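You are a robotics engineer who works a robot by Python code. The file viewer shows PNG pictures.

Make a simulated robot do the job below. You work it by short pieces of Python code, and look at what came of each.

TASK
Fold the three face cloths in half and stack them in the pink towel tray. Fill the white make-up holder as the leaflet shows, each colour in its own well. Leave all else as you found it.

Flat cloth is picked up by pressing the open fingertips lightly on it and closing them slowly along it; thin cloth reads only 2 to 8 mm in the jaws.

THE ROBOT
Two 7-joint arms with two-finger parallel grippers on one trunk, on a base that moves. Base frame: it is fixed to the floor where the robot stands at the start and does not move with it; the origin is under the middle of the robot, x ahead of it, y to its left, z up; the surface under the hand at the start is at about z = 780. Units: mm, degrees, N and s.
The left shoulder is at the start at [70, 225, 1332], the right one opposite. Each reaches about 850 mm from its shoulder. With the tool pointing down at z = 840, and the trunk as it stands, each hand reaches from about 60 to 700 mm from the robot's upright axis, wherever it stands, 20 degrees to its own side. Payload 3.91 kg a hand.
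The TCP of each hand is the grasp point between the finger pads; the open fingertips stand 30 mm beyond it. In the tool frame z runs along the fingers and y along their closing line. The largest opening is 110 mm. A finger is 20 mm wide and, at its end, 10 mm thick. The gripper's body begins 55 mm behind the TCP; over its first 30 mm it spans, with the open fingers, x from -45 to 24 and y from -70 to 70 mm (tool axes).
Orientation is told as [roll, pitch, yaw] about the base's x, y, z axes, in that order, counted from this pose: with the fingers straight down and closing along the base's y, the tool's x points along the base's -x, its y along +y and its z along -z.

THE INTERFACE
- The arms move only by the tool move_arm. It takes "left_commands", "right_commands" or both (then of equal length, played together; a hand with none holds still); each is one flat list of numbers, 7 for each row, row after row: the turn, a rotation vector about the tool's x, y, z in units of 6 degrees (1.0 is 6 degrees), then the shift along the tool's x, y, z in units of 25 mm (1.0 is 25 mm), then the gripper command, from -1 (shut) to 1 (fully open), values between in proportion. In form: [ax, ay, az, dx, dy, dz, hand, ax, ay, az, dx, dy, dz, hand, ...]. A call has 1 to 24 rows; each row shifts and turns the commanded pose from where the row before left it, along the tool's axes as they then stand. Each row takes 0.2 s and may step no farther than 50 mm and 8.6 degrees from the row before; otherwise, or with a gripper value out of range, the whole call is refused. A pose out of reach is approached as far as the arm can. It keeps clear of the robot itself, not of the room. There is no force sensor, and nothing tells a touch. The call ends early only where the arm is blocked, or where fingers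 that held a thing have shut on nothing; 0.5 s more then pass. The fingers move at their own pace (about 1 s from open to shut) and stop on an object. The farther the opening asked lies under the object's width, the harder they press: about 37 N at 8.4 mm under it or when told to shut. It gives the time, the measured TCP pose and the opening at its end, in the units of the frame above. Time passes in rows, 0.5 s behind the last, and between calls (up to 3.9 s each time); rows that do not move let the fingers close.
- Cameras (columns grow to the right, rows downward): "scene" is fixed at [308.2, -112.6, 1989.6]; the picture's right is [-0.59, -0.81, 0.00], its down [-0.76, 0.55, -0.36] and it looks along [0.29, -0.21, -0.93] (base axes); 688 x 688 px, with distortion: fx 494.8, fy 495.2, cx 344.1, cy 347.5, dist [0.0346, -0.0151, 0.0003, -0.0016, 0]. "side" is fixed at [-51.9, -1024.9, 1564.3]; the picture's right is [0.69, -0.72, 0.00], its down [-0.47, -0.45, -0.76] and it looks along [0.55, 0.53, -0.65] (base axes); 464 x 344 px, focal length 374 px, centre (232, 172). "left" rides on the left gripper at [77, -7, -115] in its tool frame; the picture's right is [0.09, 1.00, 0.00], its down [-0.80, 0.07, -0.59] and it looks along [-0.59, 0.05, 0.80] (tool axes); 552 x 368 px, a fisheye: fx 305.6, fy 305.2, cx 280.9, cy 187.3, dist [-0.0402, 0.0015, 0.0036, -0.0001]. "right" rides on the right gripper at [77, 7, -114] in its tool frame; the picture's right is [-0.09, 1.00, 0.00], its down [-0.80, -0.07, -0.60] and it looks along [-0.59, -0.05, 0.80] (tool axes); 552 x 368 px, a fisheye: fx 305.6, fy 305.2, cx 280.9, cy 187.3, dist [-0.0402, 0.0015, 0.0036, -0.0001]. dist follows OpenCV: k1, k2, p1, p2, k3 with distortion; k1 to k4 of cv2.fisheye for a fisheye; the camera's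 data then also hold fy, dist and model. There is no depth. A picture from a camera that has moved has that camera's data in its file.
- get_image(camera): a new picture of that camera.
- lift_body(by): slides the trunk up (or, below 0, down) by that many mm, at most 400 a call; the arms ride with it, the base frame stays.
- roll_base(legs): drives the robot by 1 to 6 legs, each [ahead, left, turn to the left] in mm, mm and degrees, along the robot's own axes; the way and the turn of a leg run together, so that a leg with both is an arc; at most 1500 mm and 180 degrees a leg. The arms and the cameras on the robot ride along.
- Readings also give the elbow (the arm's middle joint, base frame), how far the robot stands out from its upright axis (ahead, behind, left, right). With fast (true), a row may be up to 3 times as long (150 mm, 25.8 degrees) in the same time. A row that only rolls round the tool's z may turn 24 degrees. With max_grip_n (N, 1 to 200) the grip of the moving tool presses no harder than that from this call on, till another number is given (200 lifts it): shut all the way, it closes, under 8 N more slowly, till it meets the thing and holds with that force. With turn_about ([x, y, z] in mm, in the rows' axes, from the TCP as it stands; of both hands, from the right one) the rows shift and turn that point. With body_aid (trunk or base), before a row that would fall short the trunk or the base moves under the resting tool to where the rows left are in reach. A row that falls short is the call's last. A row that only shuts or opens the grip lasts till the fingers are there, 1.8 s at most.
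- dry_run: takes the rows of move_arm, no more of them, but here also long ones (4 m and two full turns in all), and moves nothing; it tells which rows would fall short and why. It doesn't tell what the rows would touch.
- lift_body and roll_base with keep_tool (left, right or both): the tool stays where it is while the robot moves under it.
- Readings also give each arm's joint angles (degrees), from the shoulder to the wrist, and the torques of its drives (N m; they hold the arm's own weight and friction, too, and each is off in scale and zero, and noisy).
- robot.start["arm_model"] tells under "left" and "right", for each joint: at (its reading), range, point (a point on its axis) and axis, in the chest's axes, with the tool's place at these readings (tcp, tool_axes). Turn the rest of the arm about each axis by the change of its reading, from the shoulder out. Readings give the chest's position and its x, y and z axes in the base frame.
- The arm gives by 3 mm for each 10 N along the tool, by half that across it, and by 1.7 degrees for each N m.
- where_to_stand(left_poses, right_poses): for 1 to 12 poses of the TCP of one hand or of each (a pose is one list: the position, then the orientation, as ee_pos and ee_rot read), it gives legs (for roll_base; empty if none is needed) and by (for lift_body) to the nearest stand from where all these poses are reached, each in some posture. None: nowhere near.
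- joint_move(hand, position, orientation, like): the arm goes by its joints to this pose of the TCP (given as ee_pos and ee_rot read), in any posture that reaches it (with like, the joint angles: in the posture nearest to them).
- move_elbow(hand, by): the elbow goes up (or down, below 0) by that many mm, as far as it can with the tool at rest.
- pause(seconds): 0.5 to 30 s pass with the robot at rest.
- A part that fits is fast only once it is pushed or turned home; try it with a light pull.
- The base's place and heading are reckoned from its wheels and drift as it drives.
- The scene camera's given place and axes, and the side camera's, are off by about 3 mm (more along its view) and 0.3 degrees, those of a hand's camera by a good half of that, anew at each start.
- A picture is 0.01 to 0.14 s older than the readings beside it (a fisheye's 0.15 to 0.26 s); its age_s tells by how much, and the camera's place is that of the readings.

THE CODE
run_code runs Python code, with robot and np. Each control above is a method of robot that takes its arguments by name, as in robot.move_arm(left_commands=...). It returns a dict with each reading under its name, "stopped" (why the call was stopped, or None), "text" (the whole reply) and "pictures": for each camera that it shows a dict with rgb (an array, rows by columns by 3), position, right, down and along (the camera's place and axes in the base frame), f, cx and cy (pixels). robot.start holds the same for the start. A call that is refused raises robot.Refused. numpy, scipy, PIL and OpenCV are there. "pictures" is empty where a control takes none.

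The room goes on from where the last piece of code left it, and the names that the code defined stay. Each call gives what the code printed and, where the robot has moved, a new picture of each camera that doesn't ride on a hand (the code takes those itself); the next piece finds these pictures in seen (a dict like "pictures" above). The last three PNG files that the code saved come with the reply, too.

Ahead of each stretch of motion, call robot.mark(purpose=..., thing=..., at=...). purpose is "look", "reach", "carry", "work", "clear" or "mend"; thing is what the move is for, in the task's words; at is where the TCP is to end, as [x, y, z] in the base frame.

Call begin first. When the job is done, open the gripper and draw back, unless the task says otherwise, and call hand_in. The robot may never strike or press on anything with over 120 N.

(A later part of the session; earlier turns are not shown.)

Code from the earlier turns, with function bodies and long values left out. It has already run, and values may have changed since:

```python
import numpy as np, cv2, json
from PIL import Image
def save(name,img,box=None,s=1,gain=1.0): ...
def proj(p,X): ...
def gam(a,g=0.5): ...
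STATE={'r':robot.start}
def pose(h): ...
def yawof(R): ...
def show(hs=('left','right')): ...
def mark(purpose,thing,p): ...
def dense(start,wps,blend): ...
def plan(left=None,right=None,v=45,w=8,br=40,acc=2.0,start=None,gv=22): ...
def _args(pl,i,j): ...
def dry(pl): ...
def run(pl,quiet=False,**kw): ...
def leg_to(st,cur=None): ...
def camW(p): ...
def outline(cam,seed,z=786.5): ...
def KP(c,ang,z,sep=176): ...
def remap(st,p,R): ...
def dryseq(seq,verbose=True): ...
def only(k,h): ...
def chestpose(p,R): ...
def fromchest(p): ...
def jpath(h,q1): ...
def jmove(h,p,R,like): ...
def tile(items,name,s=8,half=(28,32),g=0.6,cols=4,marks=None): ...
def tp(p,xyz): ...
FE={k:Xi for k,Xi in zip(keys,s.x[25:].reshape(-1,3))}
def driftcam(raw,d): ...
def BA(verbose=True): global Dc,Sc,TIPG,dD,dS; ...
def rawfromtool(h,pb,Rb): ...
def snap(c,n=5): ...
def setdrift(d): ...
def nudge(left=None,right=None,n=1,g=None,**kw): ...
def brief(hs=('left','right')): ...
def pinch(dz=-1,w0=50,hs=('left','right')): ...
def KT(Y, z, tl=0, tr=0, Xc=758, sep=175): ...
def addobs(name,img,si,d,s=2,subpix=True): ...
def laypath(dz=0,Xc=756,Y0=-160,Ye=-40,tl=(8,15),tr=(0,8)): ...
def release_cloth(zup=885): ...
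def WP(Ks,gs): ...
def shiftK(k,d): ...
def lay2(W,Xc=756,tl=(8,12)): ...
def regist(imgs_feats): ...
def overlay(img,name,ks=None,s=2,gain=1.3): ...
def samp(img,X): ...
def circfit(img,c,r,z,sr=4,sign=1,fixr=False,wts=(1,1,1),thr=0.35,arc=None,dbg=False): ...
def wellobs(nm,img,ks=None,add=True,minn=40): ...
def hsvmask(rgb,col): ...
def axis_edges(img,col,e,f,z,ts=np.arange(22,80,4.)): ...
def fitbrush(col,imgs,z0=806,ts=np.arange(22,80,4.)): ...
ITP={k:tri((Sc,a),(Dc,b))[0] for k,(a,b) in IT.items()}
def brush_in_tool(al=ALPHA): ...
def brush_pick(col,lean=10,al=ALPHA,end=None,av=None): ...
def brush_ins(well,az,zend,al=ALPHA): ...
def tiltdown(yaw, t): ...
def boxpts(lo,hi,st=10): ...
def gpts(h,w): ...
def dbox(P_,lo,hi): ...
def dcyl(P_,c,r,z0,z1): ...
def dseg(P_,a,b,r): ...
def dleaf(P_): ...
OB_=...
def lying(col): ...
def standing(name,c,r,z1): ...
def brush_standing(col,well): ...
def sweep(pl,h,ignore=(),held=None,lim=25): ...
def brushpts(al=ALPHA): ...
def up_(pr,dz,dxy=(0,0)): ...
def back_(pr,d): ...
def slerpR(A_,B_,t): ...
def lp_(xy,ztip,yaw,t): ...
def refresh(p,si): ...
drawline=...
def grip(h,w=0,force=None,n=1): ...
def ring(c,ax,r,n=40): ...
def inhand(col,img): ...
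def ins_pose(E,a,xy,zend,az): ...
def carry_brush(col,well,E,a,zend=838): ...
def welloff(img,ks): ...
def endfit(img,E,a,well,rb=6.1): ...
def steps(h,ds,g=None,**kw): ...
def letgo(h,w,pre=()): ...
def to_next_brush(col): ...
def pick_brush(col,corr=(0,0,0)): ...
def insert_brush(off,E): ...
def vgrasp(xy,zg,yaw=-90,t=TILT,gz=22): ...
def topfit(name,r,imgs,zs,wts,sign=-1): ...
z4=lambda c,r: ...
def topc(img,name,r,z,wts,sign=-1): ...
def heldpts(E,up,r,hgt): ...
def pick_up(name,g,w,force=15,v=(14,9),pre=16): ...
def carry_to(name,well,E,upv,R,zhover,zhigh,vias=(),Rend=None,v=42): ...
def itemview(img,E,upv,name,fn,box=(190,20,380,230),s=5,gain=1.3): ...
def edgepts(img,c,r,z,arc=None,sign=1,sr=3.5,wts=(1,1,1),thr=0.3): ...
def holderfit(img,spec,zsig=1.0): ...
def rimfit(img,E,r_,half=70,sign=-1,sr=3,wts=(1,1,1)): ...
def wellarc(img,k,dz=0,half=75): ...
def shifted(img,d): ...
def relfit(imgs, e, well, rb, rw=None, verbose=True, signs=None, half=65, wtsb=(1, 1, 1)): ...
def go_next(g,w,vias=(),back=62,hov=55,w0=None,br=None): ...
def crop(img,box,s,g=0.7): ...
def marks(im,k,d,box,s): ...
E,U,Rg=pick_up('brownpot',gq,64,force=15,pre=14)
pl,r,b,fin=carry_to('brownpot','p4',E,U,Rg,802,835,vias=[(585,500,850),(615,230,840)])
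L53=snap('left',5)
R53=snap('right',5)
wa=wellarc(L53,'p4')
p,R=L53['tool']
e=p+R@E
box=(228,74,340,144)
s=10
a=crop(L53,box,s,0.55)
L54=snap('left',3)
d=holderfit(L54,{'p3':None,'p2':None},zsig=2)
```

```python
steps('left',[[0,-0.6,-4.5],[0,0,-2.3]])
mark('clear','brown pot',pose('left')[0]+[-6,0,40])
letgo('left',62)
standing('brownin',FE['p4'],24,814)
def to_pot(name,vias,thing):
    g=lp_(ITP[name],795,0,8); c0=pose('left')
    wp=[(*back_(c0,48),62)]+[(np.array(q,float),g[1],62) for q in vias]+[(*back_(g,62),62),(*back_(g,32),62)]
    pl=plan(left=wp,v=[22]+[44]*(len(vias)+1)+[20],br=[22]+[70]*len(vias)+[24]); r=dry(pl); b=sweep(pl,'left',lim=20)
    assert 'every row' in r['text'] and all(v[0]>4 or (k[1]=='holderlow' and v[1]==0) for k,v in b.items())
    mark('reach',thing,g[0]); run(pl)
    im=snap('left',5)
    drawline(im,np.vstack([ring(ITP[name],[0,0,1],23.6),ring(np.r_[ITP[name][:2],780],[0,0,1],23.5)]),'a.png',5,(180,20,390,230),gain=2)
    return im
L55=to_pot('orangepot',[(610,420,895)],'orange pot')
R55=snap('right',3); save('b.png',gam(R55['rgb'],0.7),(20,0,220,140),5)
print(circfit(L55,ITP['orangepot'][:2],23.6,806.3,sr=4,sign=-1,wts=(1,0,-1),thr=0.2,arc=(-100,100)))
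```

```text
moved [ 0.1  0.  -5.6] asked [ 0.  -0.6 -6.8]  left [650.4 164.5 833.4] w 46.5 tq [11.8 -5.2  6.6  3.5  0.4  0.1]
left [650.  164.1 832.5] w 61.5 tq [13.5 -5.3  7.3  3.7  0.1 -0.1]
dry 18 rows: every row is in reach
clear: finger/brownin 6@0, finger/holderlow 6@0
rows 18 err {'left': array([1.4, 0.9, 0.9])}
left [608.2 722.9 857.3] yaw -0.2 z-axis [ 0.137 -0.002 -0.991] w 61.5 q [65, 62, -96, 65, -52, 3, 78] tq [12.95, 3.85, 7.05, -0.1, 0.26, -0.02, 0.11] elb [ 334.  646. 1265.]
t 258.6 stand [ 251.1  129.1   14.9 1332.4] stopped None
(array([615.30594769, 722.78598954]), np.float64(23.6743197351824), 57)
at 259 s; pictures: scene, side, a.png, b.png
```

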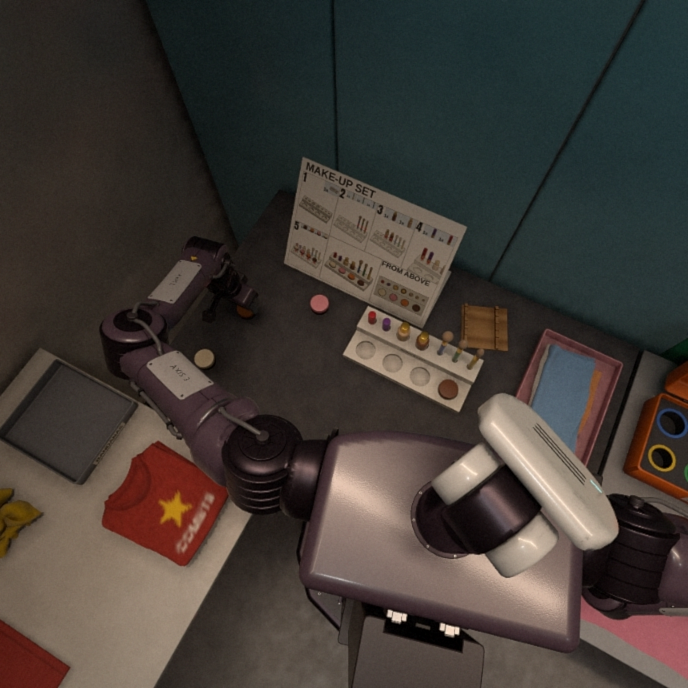

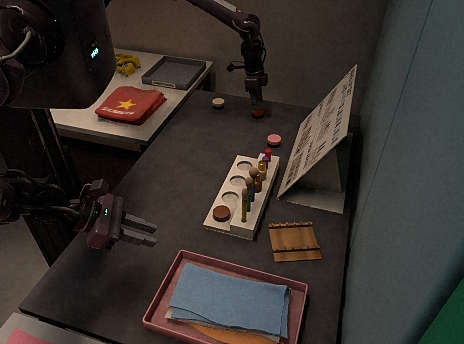

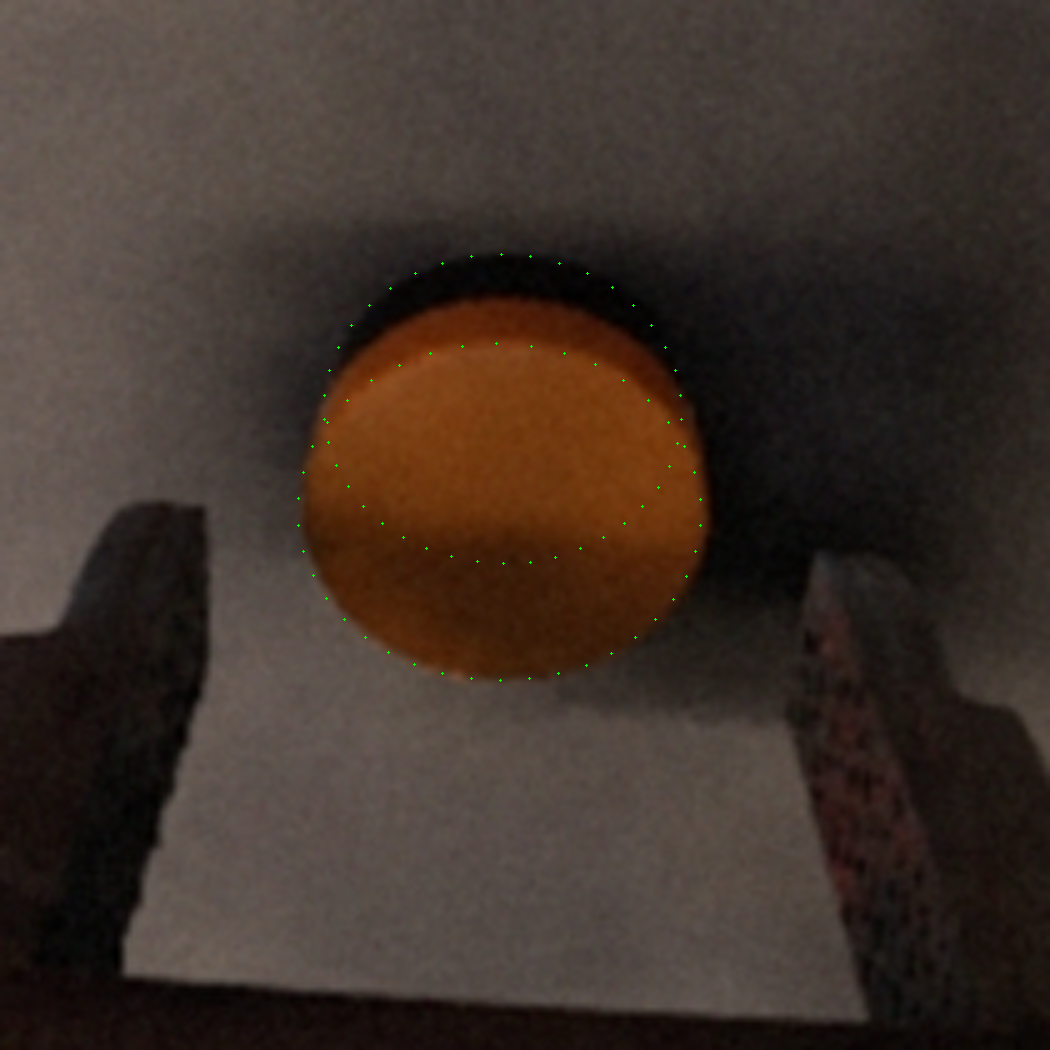

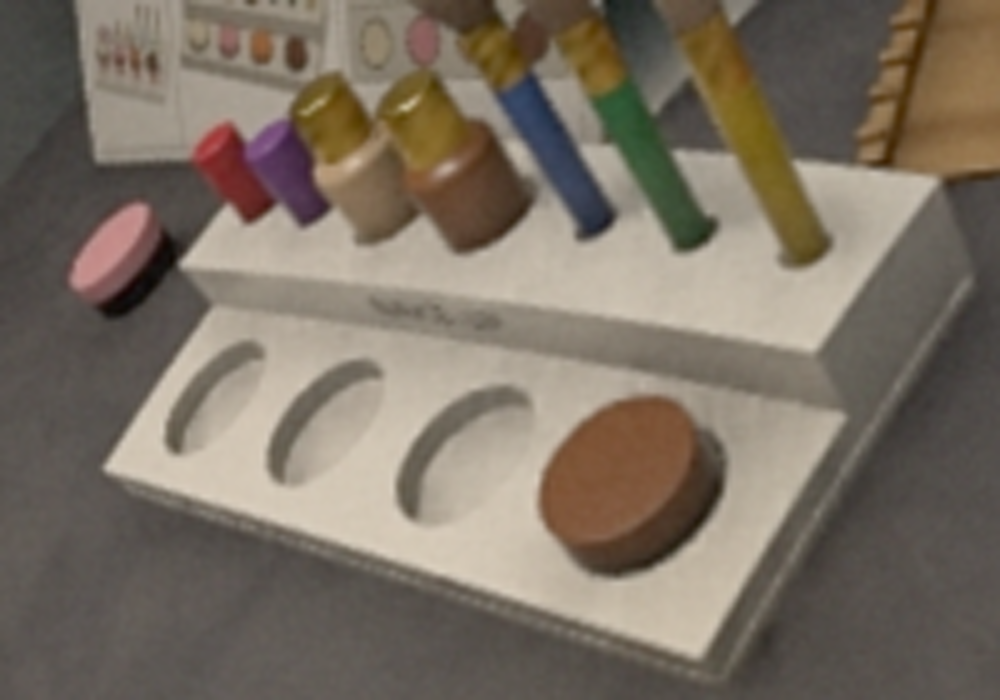

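```python
def pot_carry(name,well,vias,thing,off=(-0.3,1.3)):
    global E,U,Rg
    g=lp_(ITP[name],795,0,8)
    E,U,Rg=pick_up(name,g,62,force=15,pre=14)
    assert 44<STATE['r']['left_width']<49
    im=snap('left',5); p,R=im['tool']; top=p+R@E+[0,0,26.3]
    f=circfit(im,top[:2],23.6,top[2],sr=3,sign=-1,wts=(1,0,-1) if name!='cream' else (1,1,1),thr=0.2,arc=(-50,50),fixr=True)
    if f is not None and abs(f[0][0]-top[0])<3: print('lid offset',(f[0]-top[:2]).round(2),f[2]); E=E+R.T@[f[0][0]-top[0],0,0]
    itemview(im,E,U,name,'c.png',box=(180,60,390,210),gain=2)
    pl,r,b,fin=carry_to(name,well,E-Rg.T@np.r_[off,0],U,Rg,802.5,835,vias=vias)
    assert 'every row' in r['text'] and all(v[0]>8 for k,v in b.items() if k[1] not in('table','holderlow'))
    mark('carry',thing,fin[0]-[0,0,15]); run(pl); del OB_[name]
    return im
def pot_look(well,others):
    im=snap('left',5); d=holderfit(im,{k:None for k in others},zsig=2) if others else np.zeros(3)
    wa=wellarc(im,well,dz=d[2]); p,R=im['tool']; e=p+R@E; print('model foot',e.round(2),'well-foot',(wa-e).round(2),'by others',(FE[well]+d-e).round(2))
    box=(228,70,340,144); s=10; a=crop(im,box,s,0.55)
    for P_,col in ((ring(e,R@U,23.4,90),(0,255,0)),(ring(wa,[0,0,1],25.0,90),(255,0,255))):
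        for u,v in proj(im,P_): cv2.circle(a,(int((u-box[0]+.5)*s),int((v-box[1]+.5)*s)),1,col,-1)
    Image.fromarray(a).save('a.png'); return im
ITP['orangepot']=np.array([615.3,722.4,806.3])
L56=pot_carry('orangepot','p3',[(615,330,842)],'orange pot')
L57=pot_look('p3',['p2','p1'])
R57=snap('right',4); save('b.png',gam(R57['rgb'],0.7),(70,45,170,125),10)
```

```text
clear: finger/orangepot 7@4, finger/table 12@4
left [610.6 721.8 824.9] w 46.8 tq [13.5  3.8  6.4 -0.8  0.2  0.1]
E [ 1.6  0.6 45.1]
lid offset [0.16 0.19] 54
dry 19 rows: every row is in reach
clear: held/table 1@0, held/holderlow 4@18, held/holdertop 13@16, finger/table 15@0, finger/holderlow 18@18, finger/brownin 19@18
rows 19 err {'left': array([-0.5, -0.3, -2.7])}
left [649.7 239.8 844.7] yaw 0.3 z-axis [ 0.141  0.001 -0.99 ] w 46.8 q [61, 17, -97, 86, -66, -33, 139] tq [13.52, -2.81, 7.53, 3.78, 0.25, -0.03, 0.08] elb [ 491.  493. 1189.]
t 266.2 stand [ 251.1  129.1   14.9 1332.6] stopped None
holder shift [ 0.06  1.67 -0.08] {'p2': (52, 51), 'p1': (53, 51)}
well p3 [655.29 238.71 798.46] seen (array([655.05491087, 240.74933422]), 24.95, 54)
model foot [654.62 239.82 799.81] well-foot [ 0.43  0.93 -1.43] by others [ 0.74  0.56 -1.43]
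at 266 s; pictures: scene, side, c.png, a.png, b.png
```

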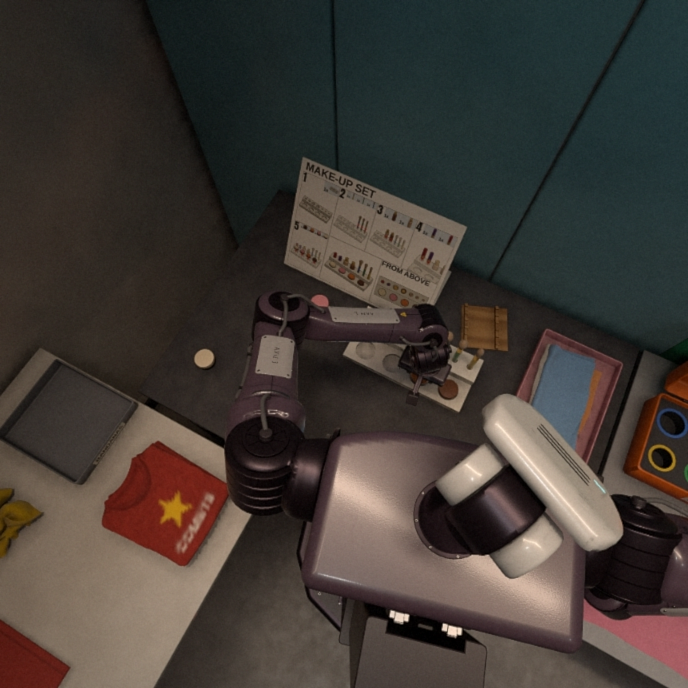

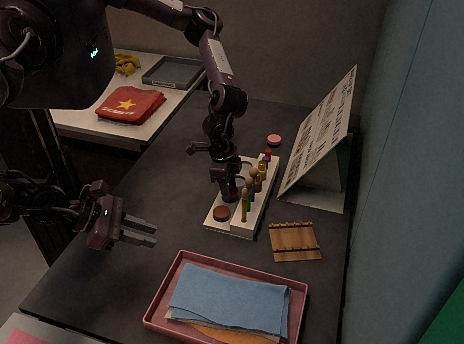

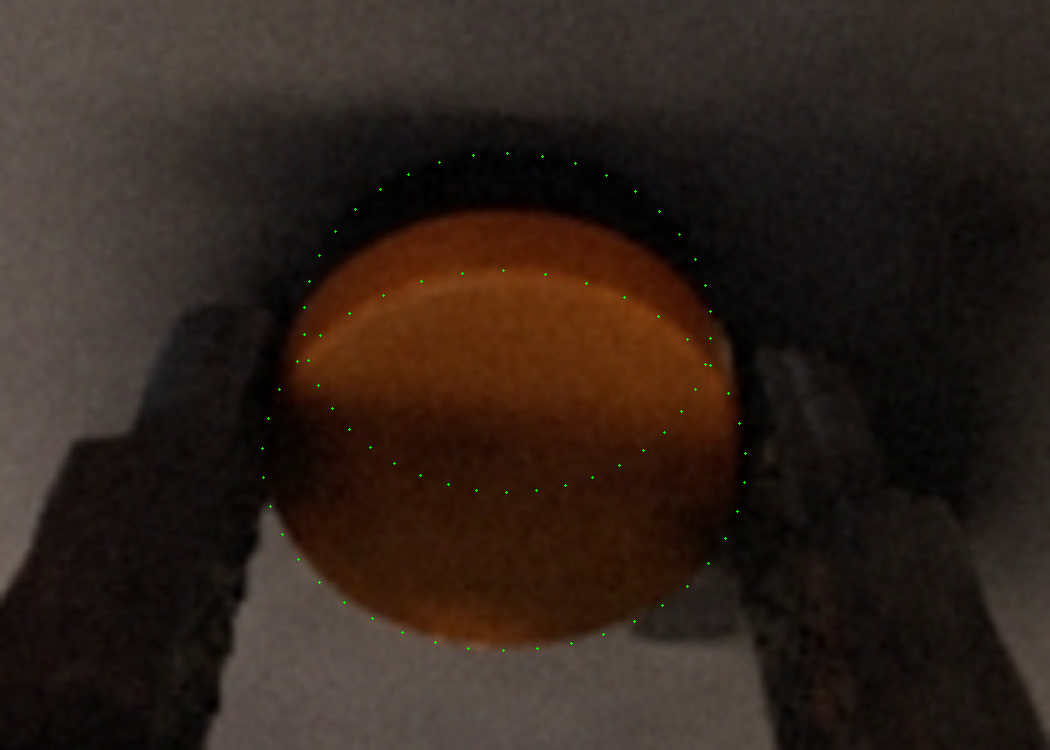

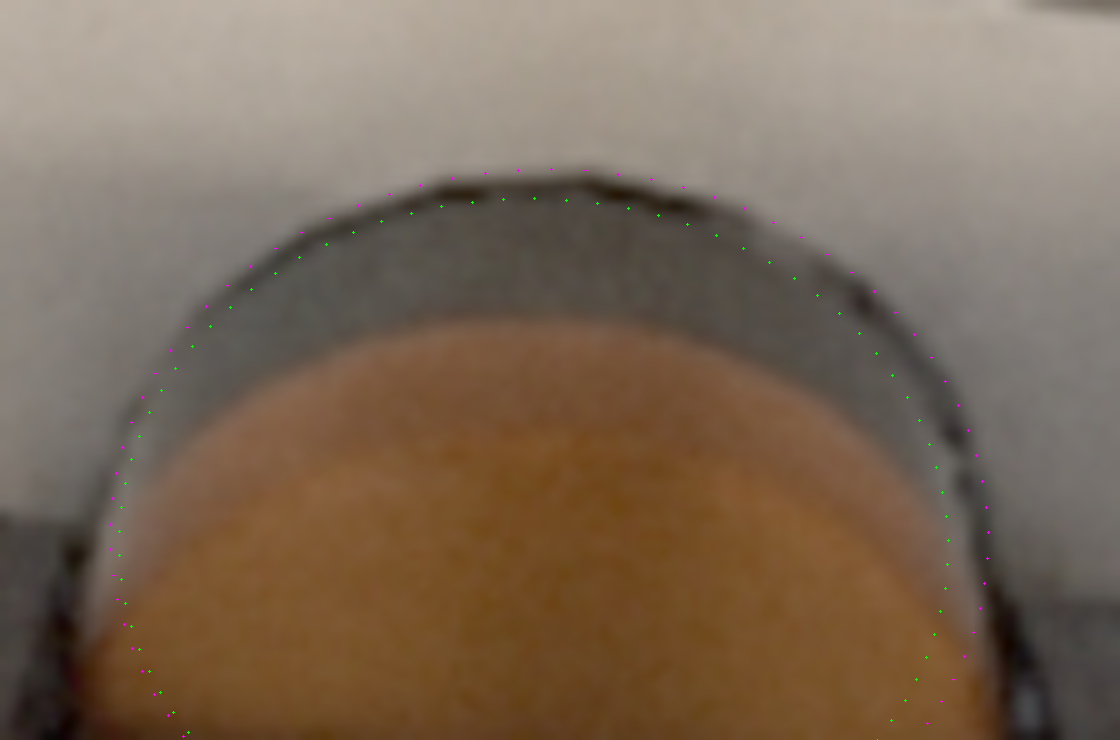

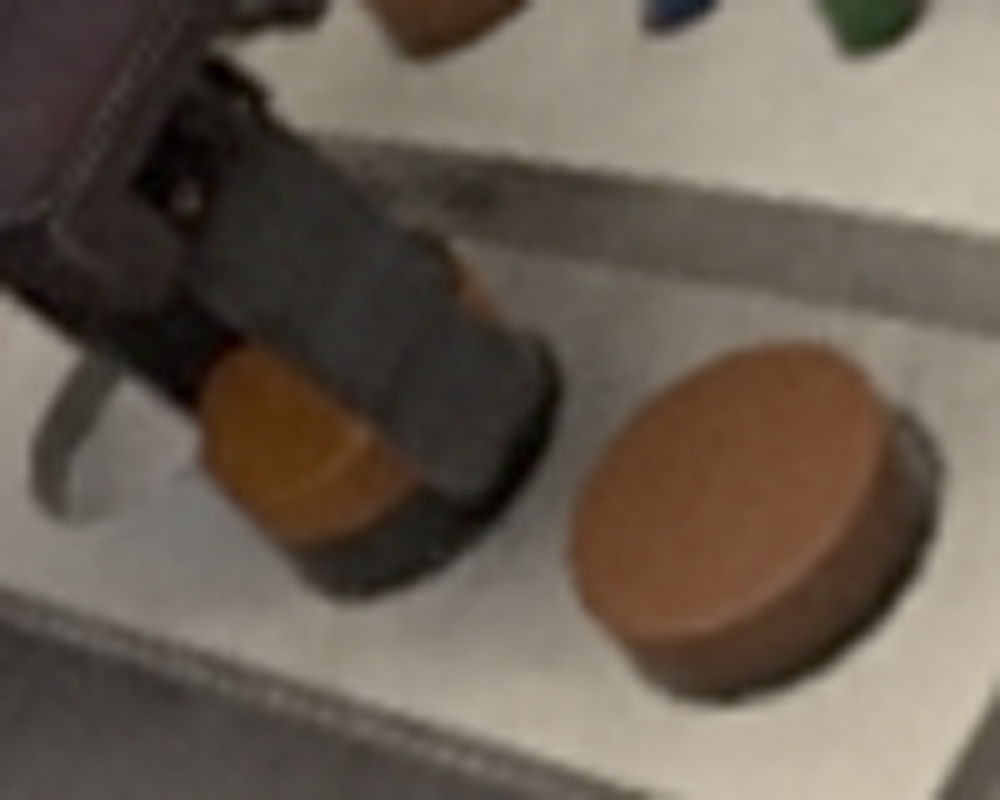

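```python
def pot_in(dxy,total):
    p0=pose('left')[0]; t0=np.array(STATE['r']['left_joint_torques'] if 'left_joint_torques' in STATE['r'] else 0)
    steps('left',[[dxy[0],dxy[1],0],[0,0,-2.5],[0,0,-4]])
    if p0[2]-pose('left')[0][2]>5.3:
        steps('left',[[0,0,-(total-6.5)*.65],[0,0,-(total-6.5)*.35]]); return True
    return False
ok=pot_in((0.7,0.5),12.3); print(ok)
L58=snap('left',3); save('a.png',gam(L58['rgb'],0.55),(228,70,340,144),10)
R58=snap('right',4); save('b.png',gam(R58['rgb'],0.7),(70,45,170,125),10)
```

```text
moved [ 0.6  0.6 -6.3] asked [ 0.7  0.5 -6.5]  left [650.3 240.4 838.4] w 46.8 tq [13.8 -3.4  7.5  3.9  0.2 -0.2]
moved [ 0.2  0.  -5.5] asked [ 0.   0.  -5.8]  left [650.6 240.4 832.9] w 46.8 tq [13.6 -3.2  7.4  3.3  0.4 -0.1]
True
at 268 s; pictures: scene, side, a.png, b.png
```

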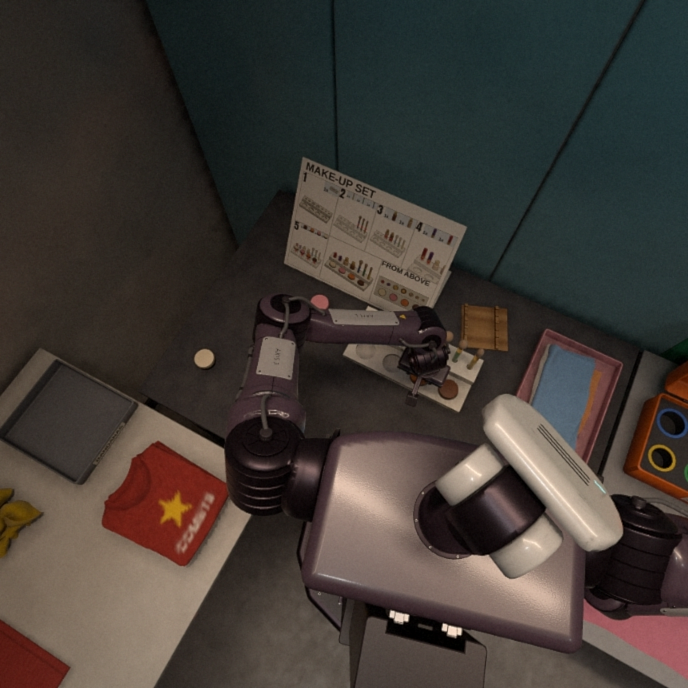

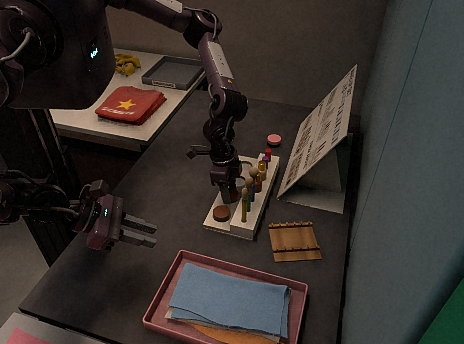

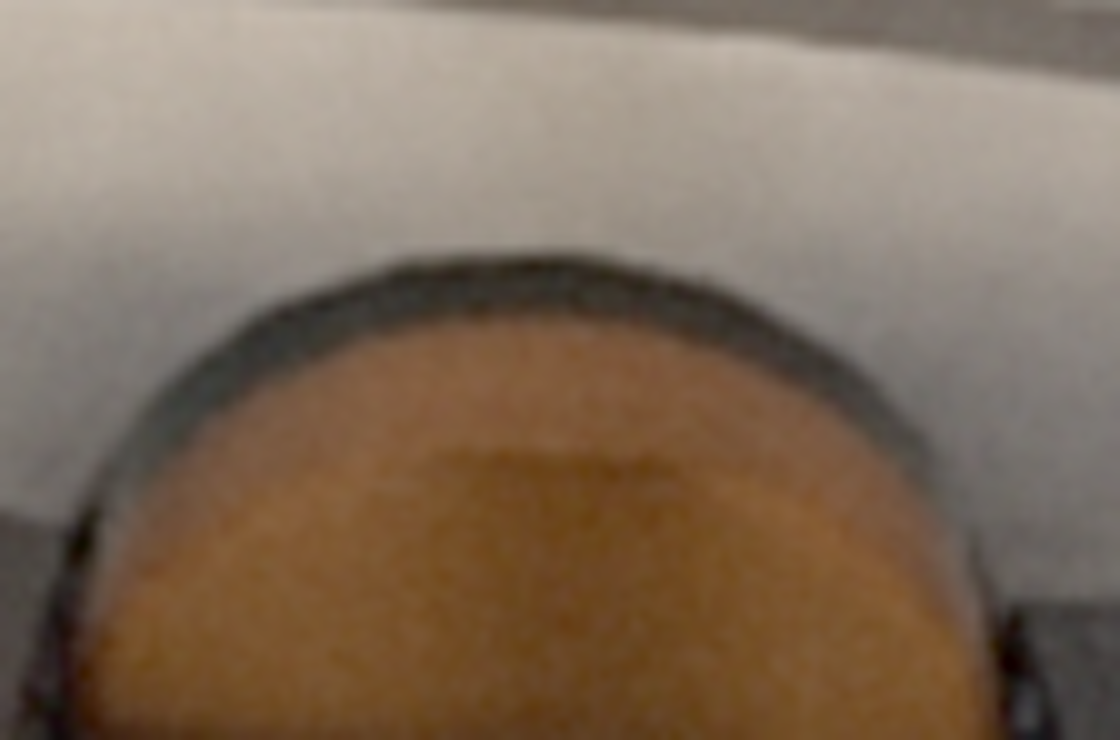

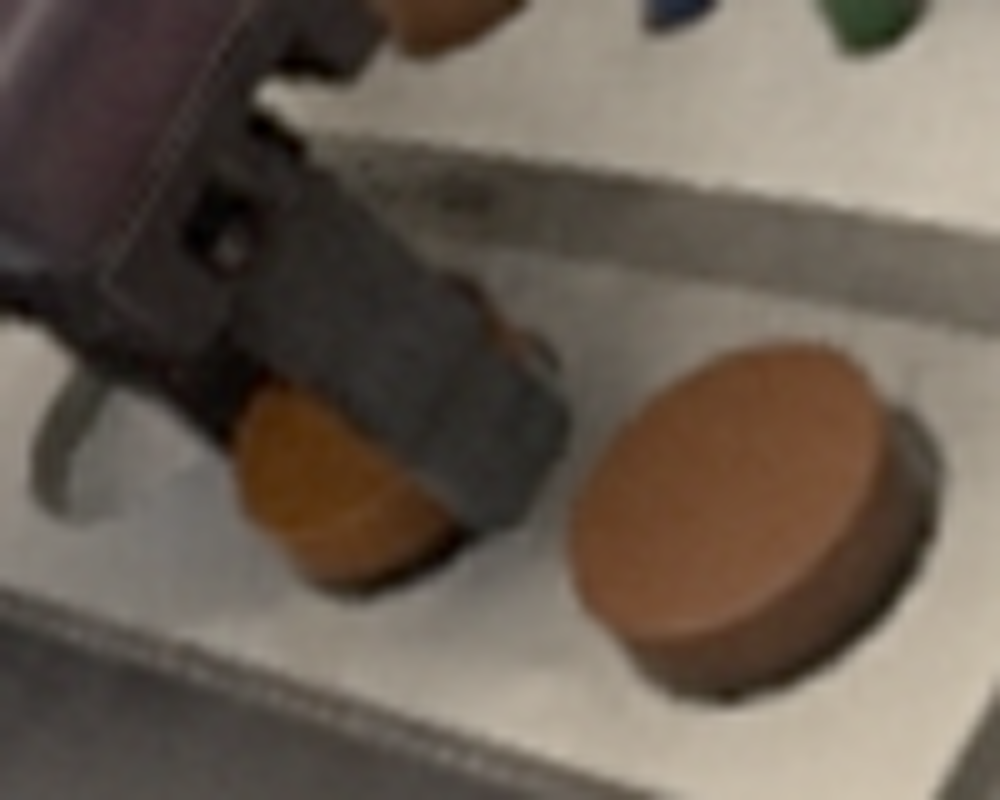

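```python
mark('clear','orange pot',pose('left')[0]+[-6,0,40])
letgo('left',62,[[0,0,-0.6]])
standing('orangein',FE['p3'],24,814)
L59=to_pot('pink',[(645,450,890)],'pink pot')
R59=snap('right',3); save('b.png',gam(R59['rgb'],0.7),(20,0,220,140),5)
print(circfit(L59,ITP['pink'][:2],23.6,806.3,sr=4,sign=-1,wts=(1,0,0),thr=0.2,arc=(-100,100)))
```

```text
left [650.3 240.2 832.1] w 61.8 tq [13.6 -3.6  7.4  3.5  0.1 -0.1]
dry 13 rows: every row is in reach
clear: finger/holderlow 5@0, finger/orangein 5@0, finger/brownin 11@0
rows 13 err {'left': array([1.1, 1. , 0. ])}
left [708.9 558.3 856.4] yaw -0.2 z-axis [ 0.141  0.001 -0.99 ] w 61.8 q [67, 44, -95, 69, -56, -9, 97] tq [15.57, 0.7, 7.41, 1.21, 0.37, -0.08, 0.15] elb [ 415.  605. 1243.]
t 271.7 stand [ 251.1  129.1   14.9 1333. ] stopped None
(array([715.53794135, 557.89914061]), np.float64(23.700370612433222), 60)
at 272 s; pictures: scene, side, a.png, b.png
```

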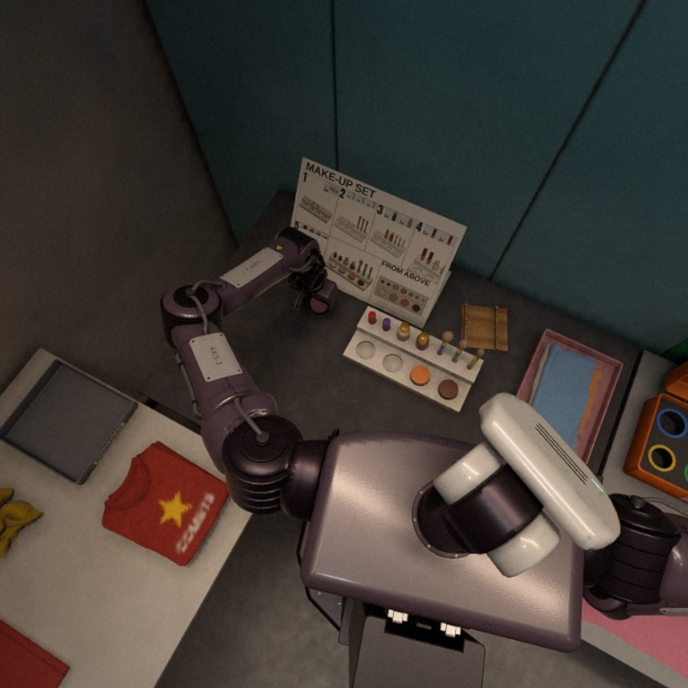

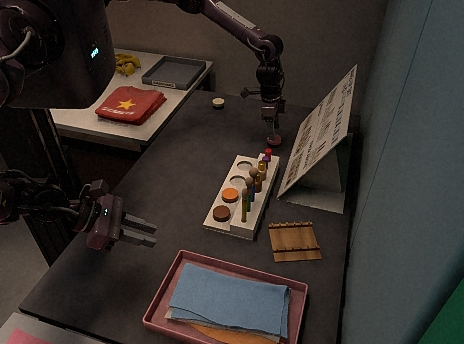

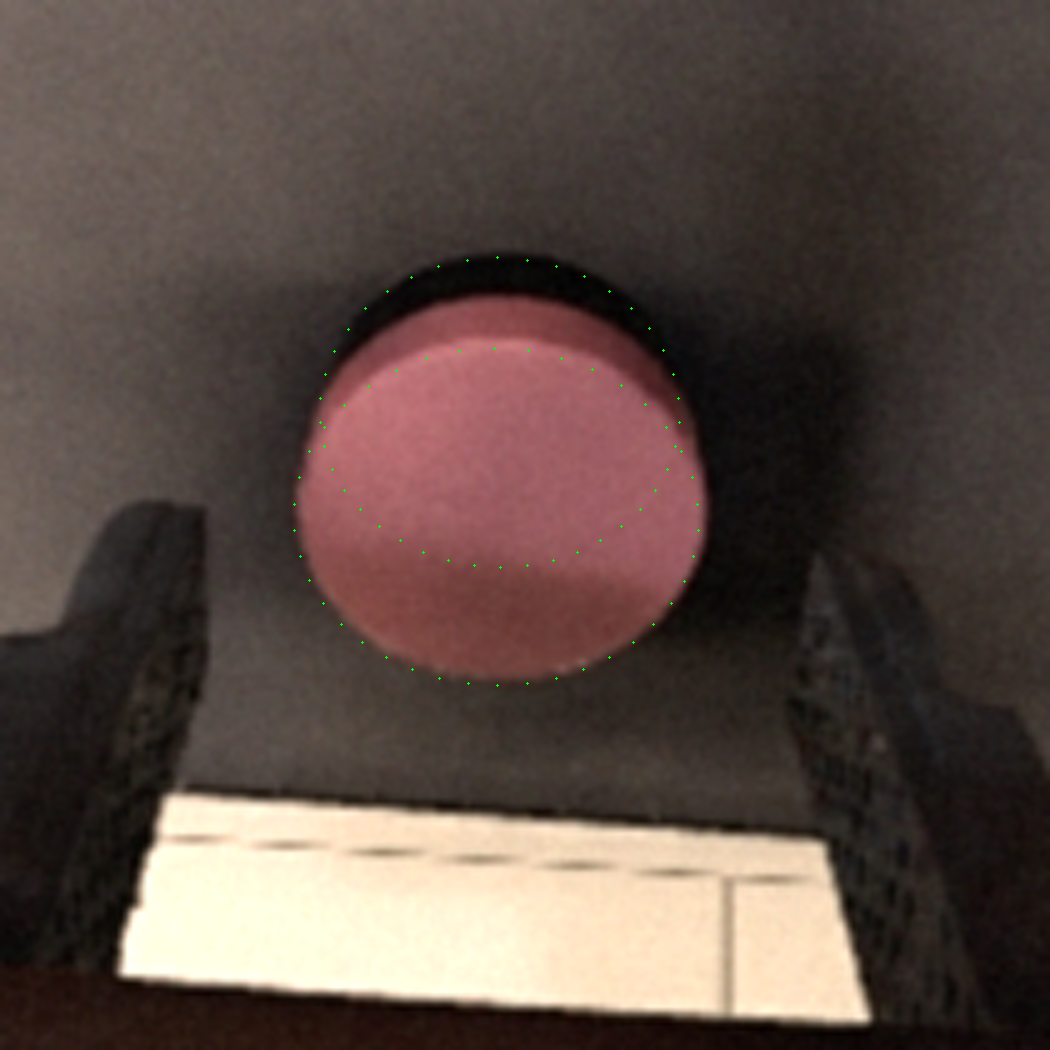

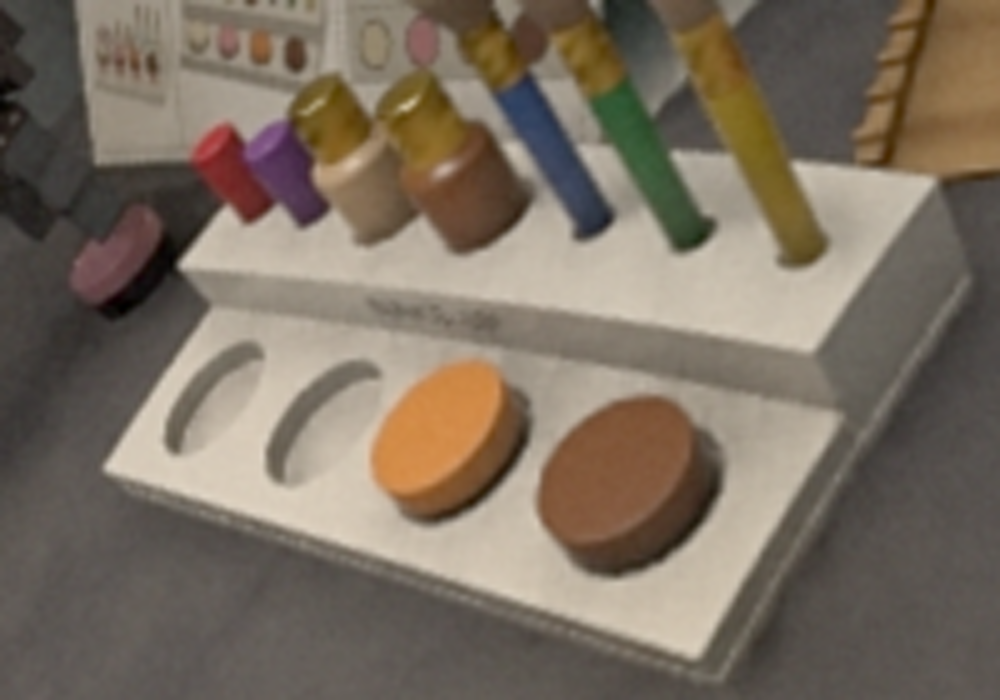

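```python
ITP['pink']=np.array([715.8,557.6,806.3])
L60=pot_carry('pink','p2',[(642,455,838)],'pink pot',off=(0.1,1.6))
L61=pot_look('p2',['p1'])
R61=snap('right',4); save('b.png',gam(R61['rgb'],0.7),(50,40,150,120),10)
```

```text
clear: finger/pink 7@4, finger/table 12@4
left [710.9 557.7 825.5] w 47.1 tq [16.5  1.2  7.   0.6  0.2  0. ]
E [ 1.4 -0.2 45.7]
lid offset [0.61 0.18] 58
dry 13 rows: every row is in reach
clear: held/table 1@0, held/holderlow 4@12, held/holdertop 13@10, finger/table 15@0, finger/holderlow 18@12, finger/orangein 20@12
rows 13 err {'left': array([ 1.8, -1.6, -0.3])}
left [652.2 314.8 847.7] yaw -0.2 z-axis [ 0.136  0.003 -0.991] w 47.1 q [62, 28, -96, 90, -63, -30, 130] tq [13.98, -1.31, 7.69, 3.68, 0.27, -0.13, 0.09] elb [ 462.  545. 1202.]
t 277.4 stand [ 251.1  129.1   14.9 1333.7] stopped None
holder shift [-0.41 -0.8  -1.63] {'p1': (50, 49)}
well p2 [655.75 314.82 798.51] seen (array([655.11662942, 314.47468977]), 24.95, 60)
model foot [657.64 314.94 802.2 ] well-foot [-2.52 -0.46 -5.33] by others [-2.29 -0.91 -5.33]
at 277 s; pictures: scene, side, c.png, a.png, b.png
```

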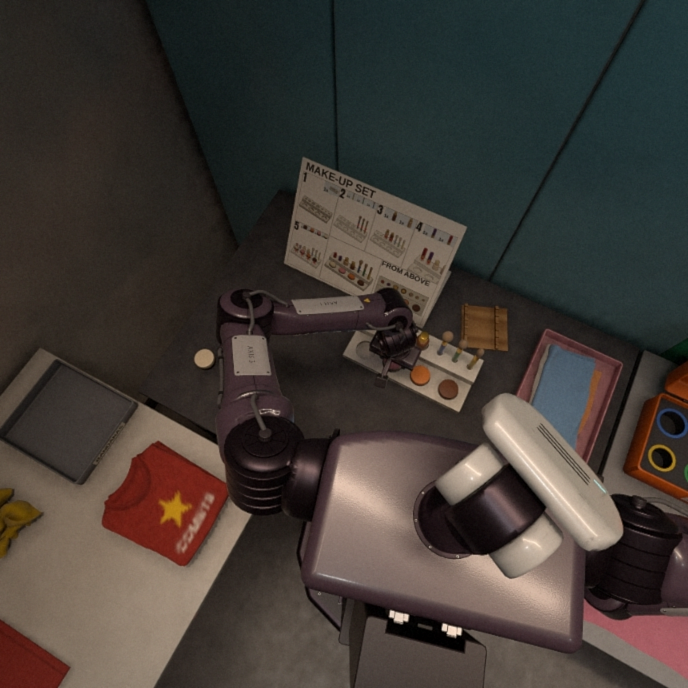

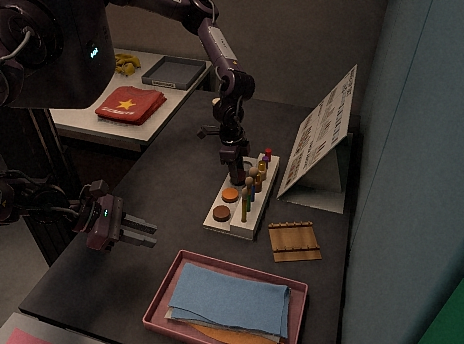

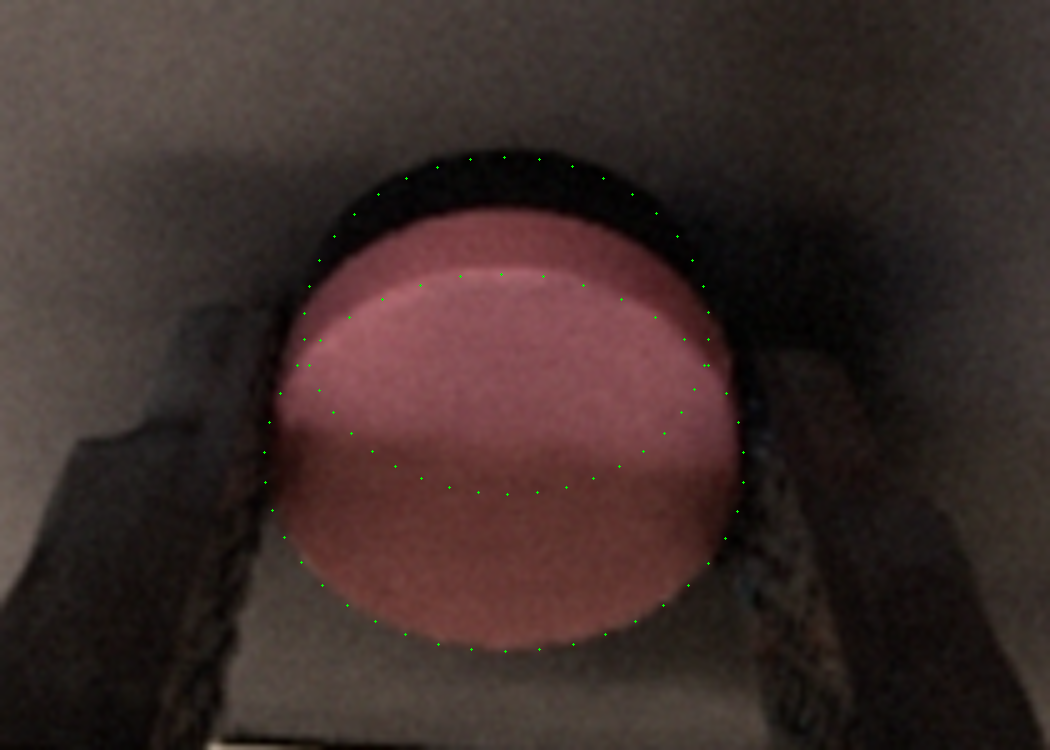

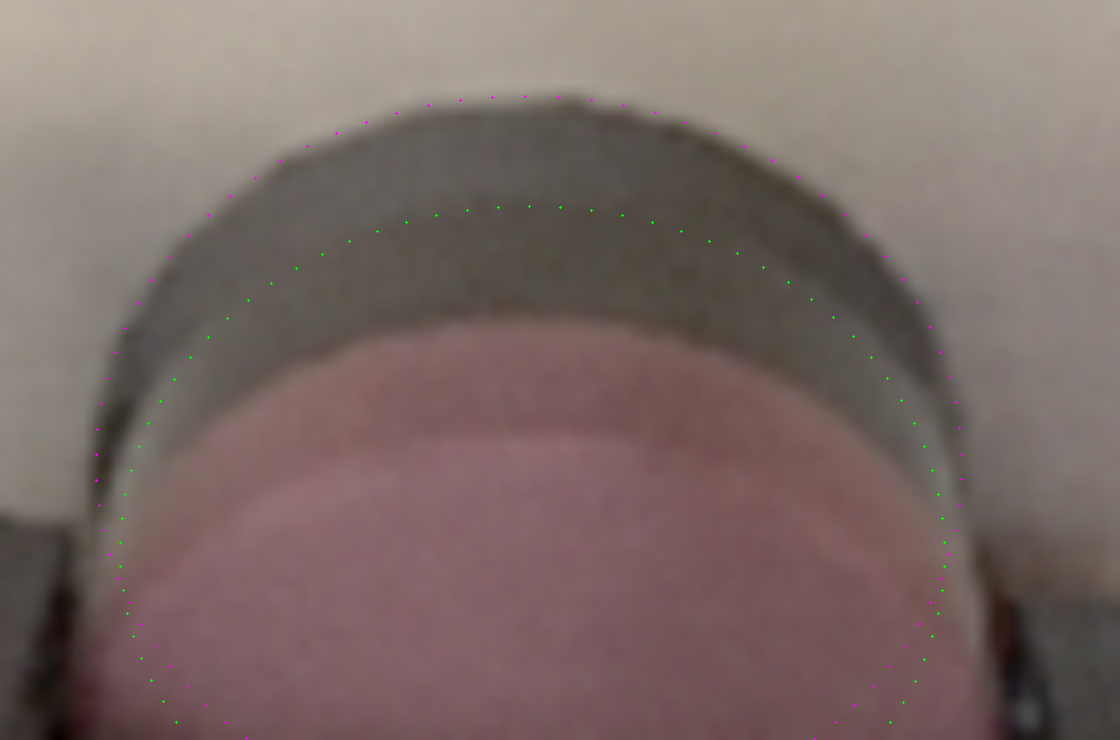

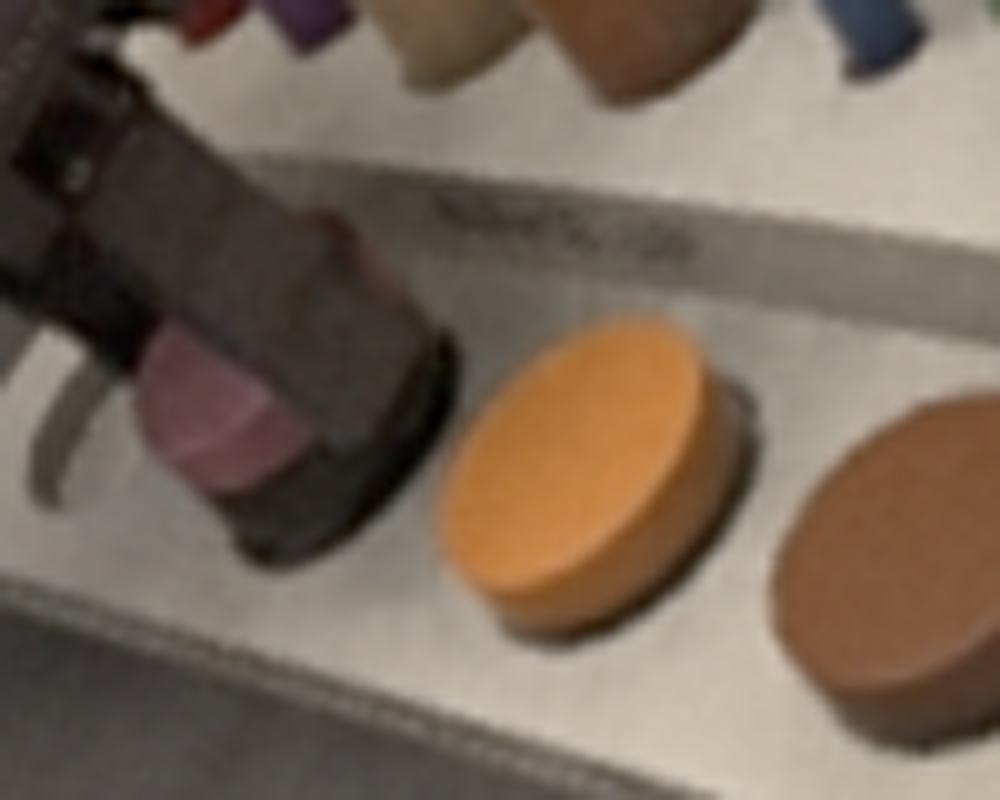

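```python
steps('left',[[-2.0,-0.4,-2.8]])
L62=pot_look('p2',['p1'])
```

```text
moved [-3.   0.2 -3. ] asked [-2.  -0.4 -2.8]  left [649.2 315.  844.7] w 47.1 tq [14.  -2.   7.8  3.3  0.2 -0.1]
holder shift [-3.05  0.23 -1.14] {'p1': (32, 30)}
well p2 [655.75 314.82 798.51] seen (array([652.25956587, 315.79364505]), 24.95, 60)
model foot [654.64 315.16 799.2 ] well-foot [-2.38  0.63 -1.84] by others [-1.94 -0.11 -1.84]
at 278 s; pictures: scene, side, a.png
```

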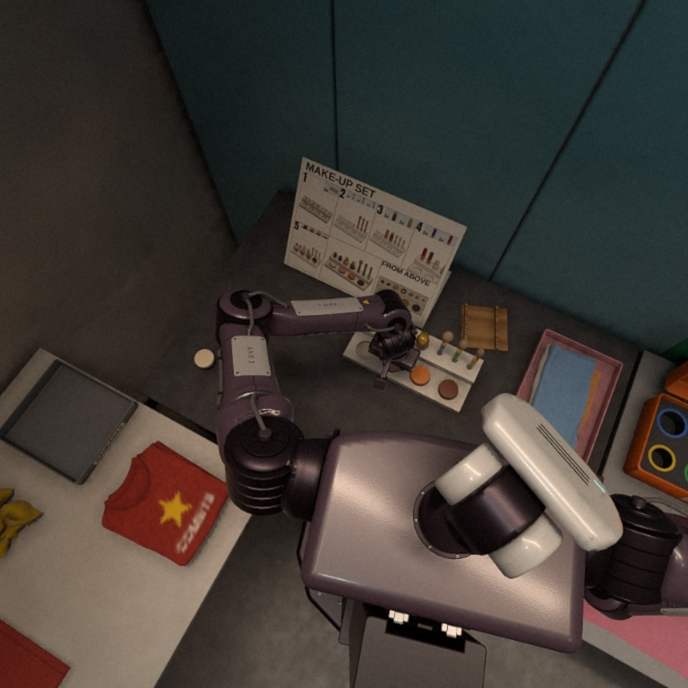

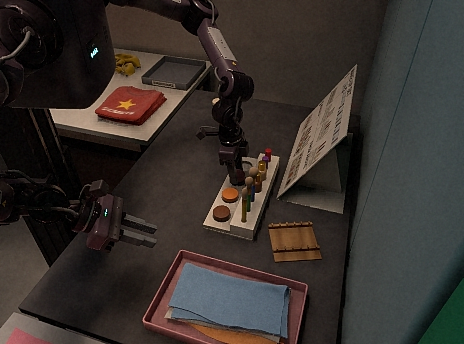

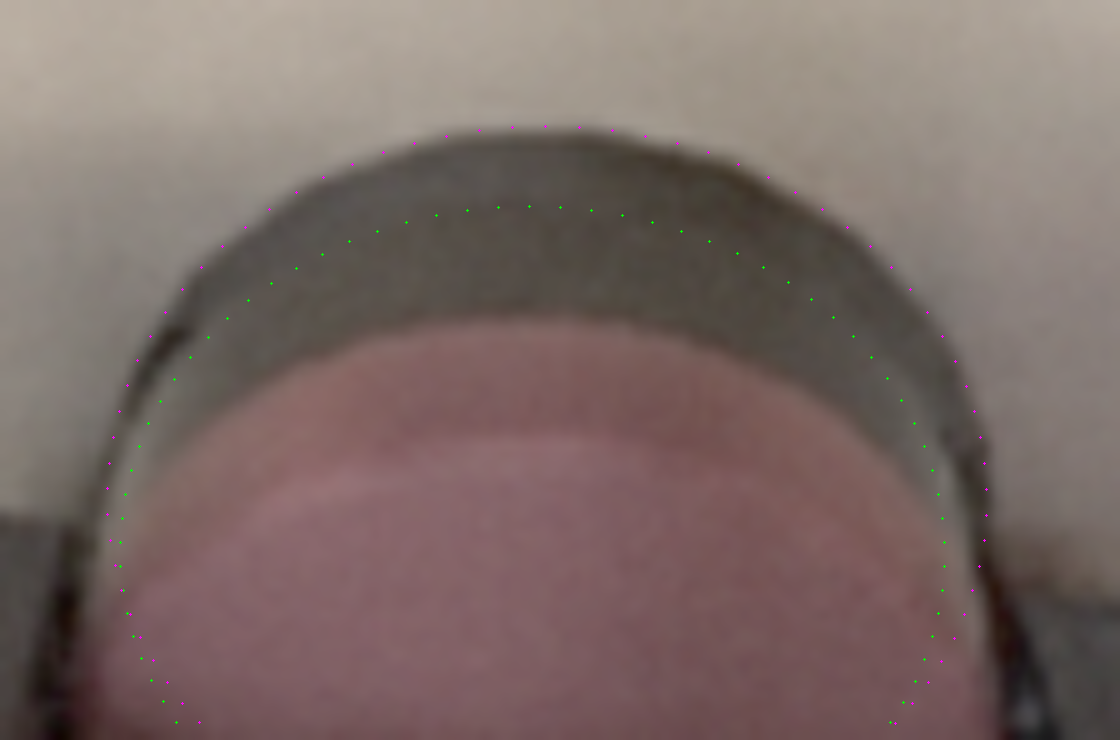

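```python
L62b=pot_look('p2',['p1'])
steps('left',[[-1.8,0.3,0]])
L63=pot_look('p2',['p1'])
```

```text
holder shift [-2.94  0.35 -1.29] {'p1': (33, 30)}
well p2 [655.75 314.82 798.51] seen (array([652.31573628, 315.80265933]), 24.95, 60)
model foot [654.64 315.16 799.2 ] well-foot [-2.33  0.64 -1.99] by others [-1.83  0.01 -1.99]
moved [-1.5  0.3  0.5] asked [-1.8  0.3  0. ]  left [647.7 315.3 845.2] w 47.1 tq [13.4 -1.4  7.4  3.6  0.2 -0.1]
holder shift [-1.84  1.22  1.09] {'p1': (46, 46)}
well p2 [655.75 314.82 798.51] seen (array([653.52897842, 316.37935073]), 24.95, 49)
model foot [653.12 315.37 799.7 ] well-foot [ 0.41  1.01 -0.11] by others [ 0.8   0.67 -0.11]
at 278 s; pictures: scene, side, a.png
```

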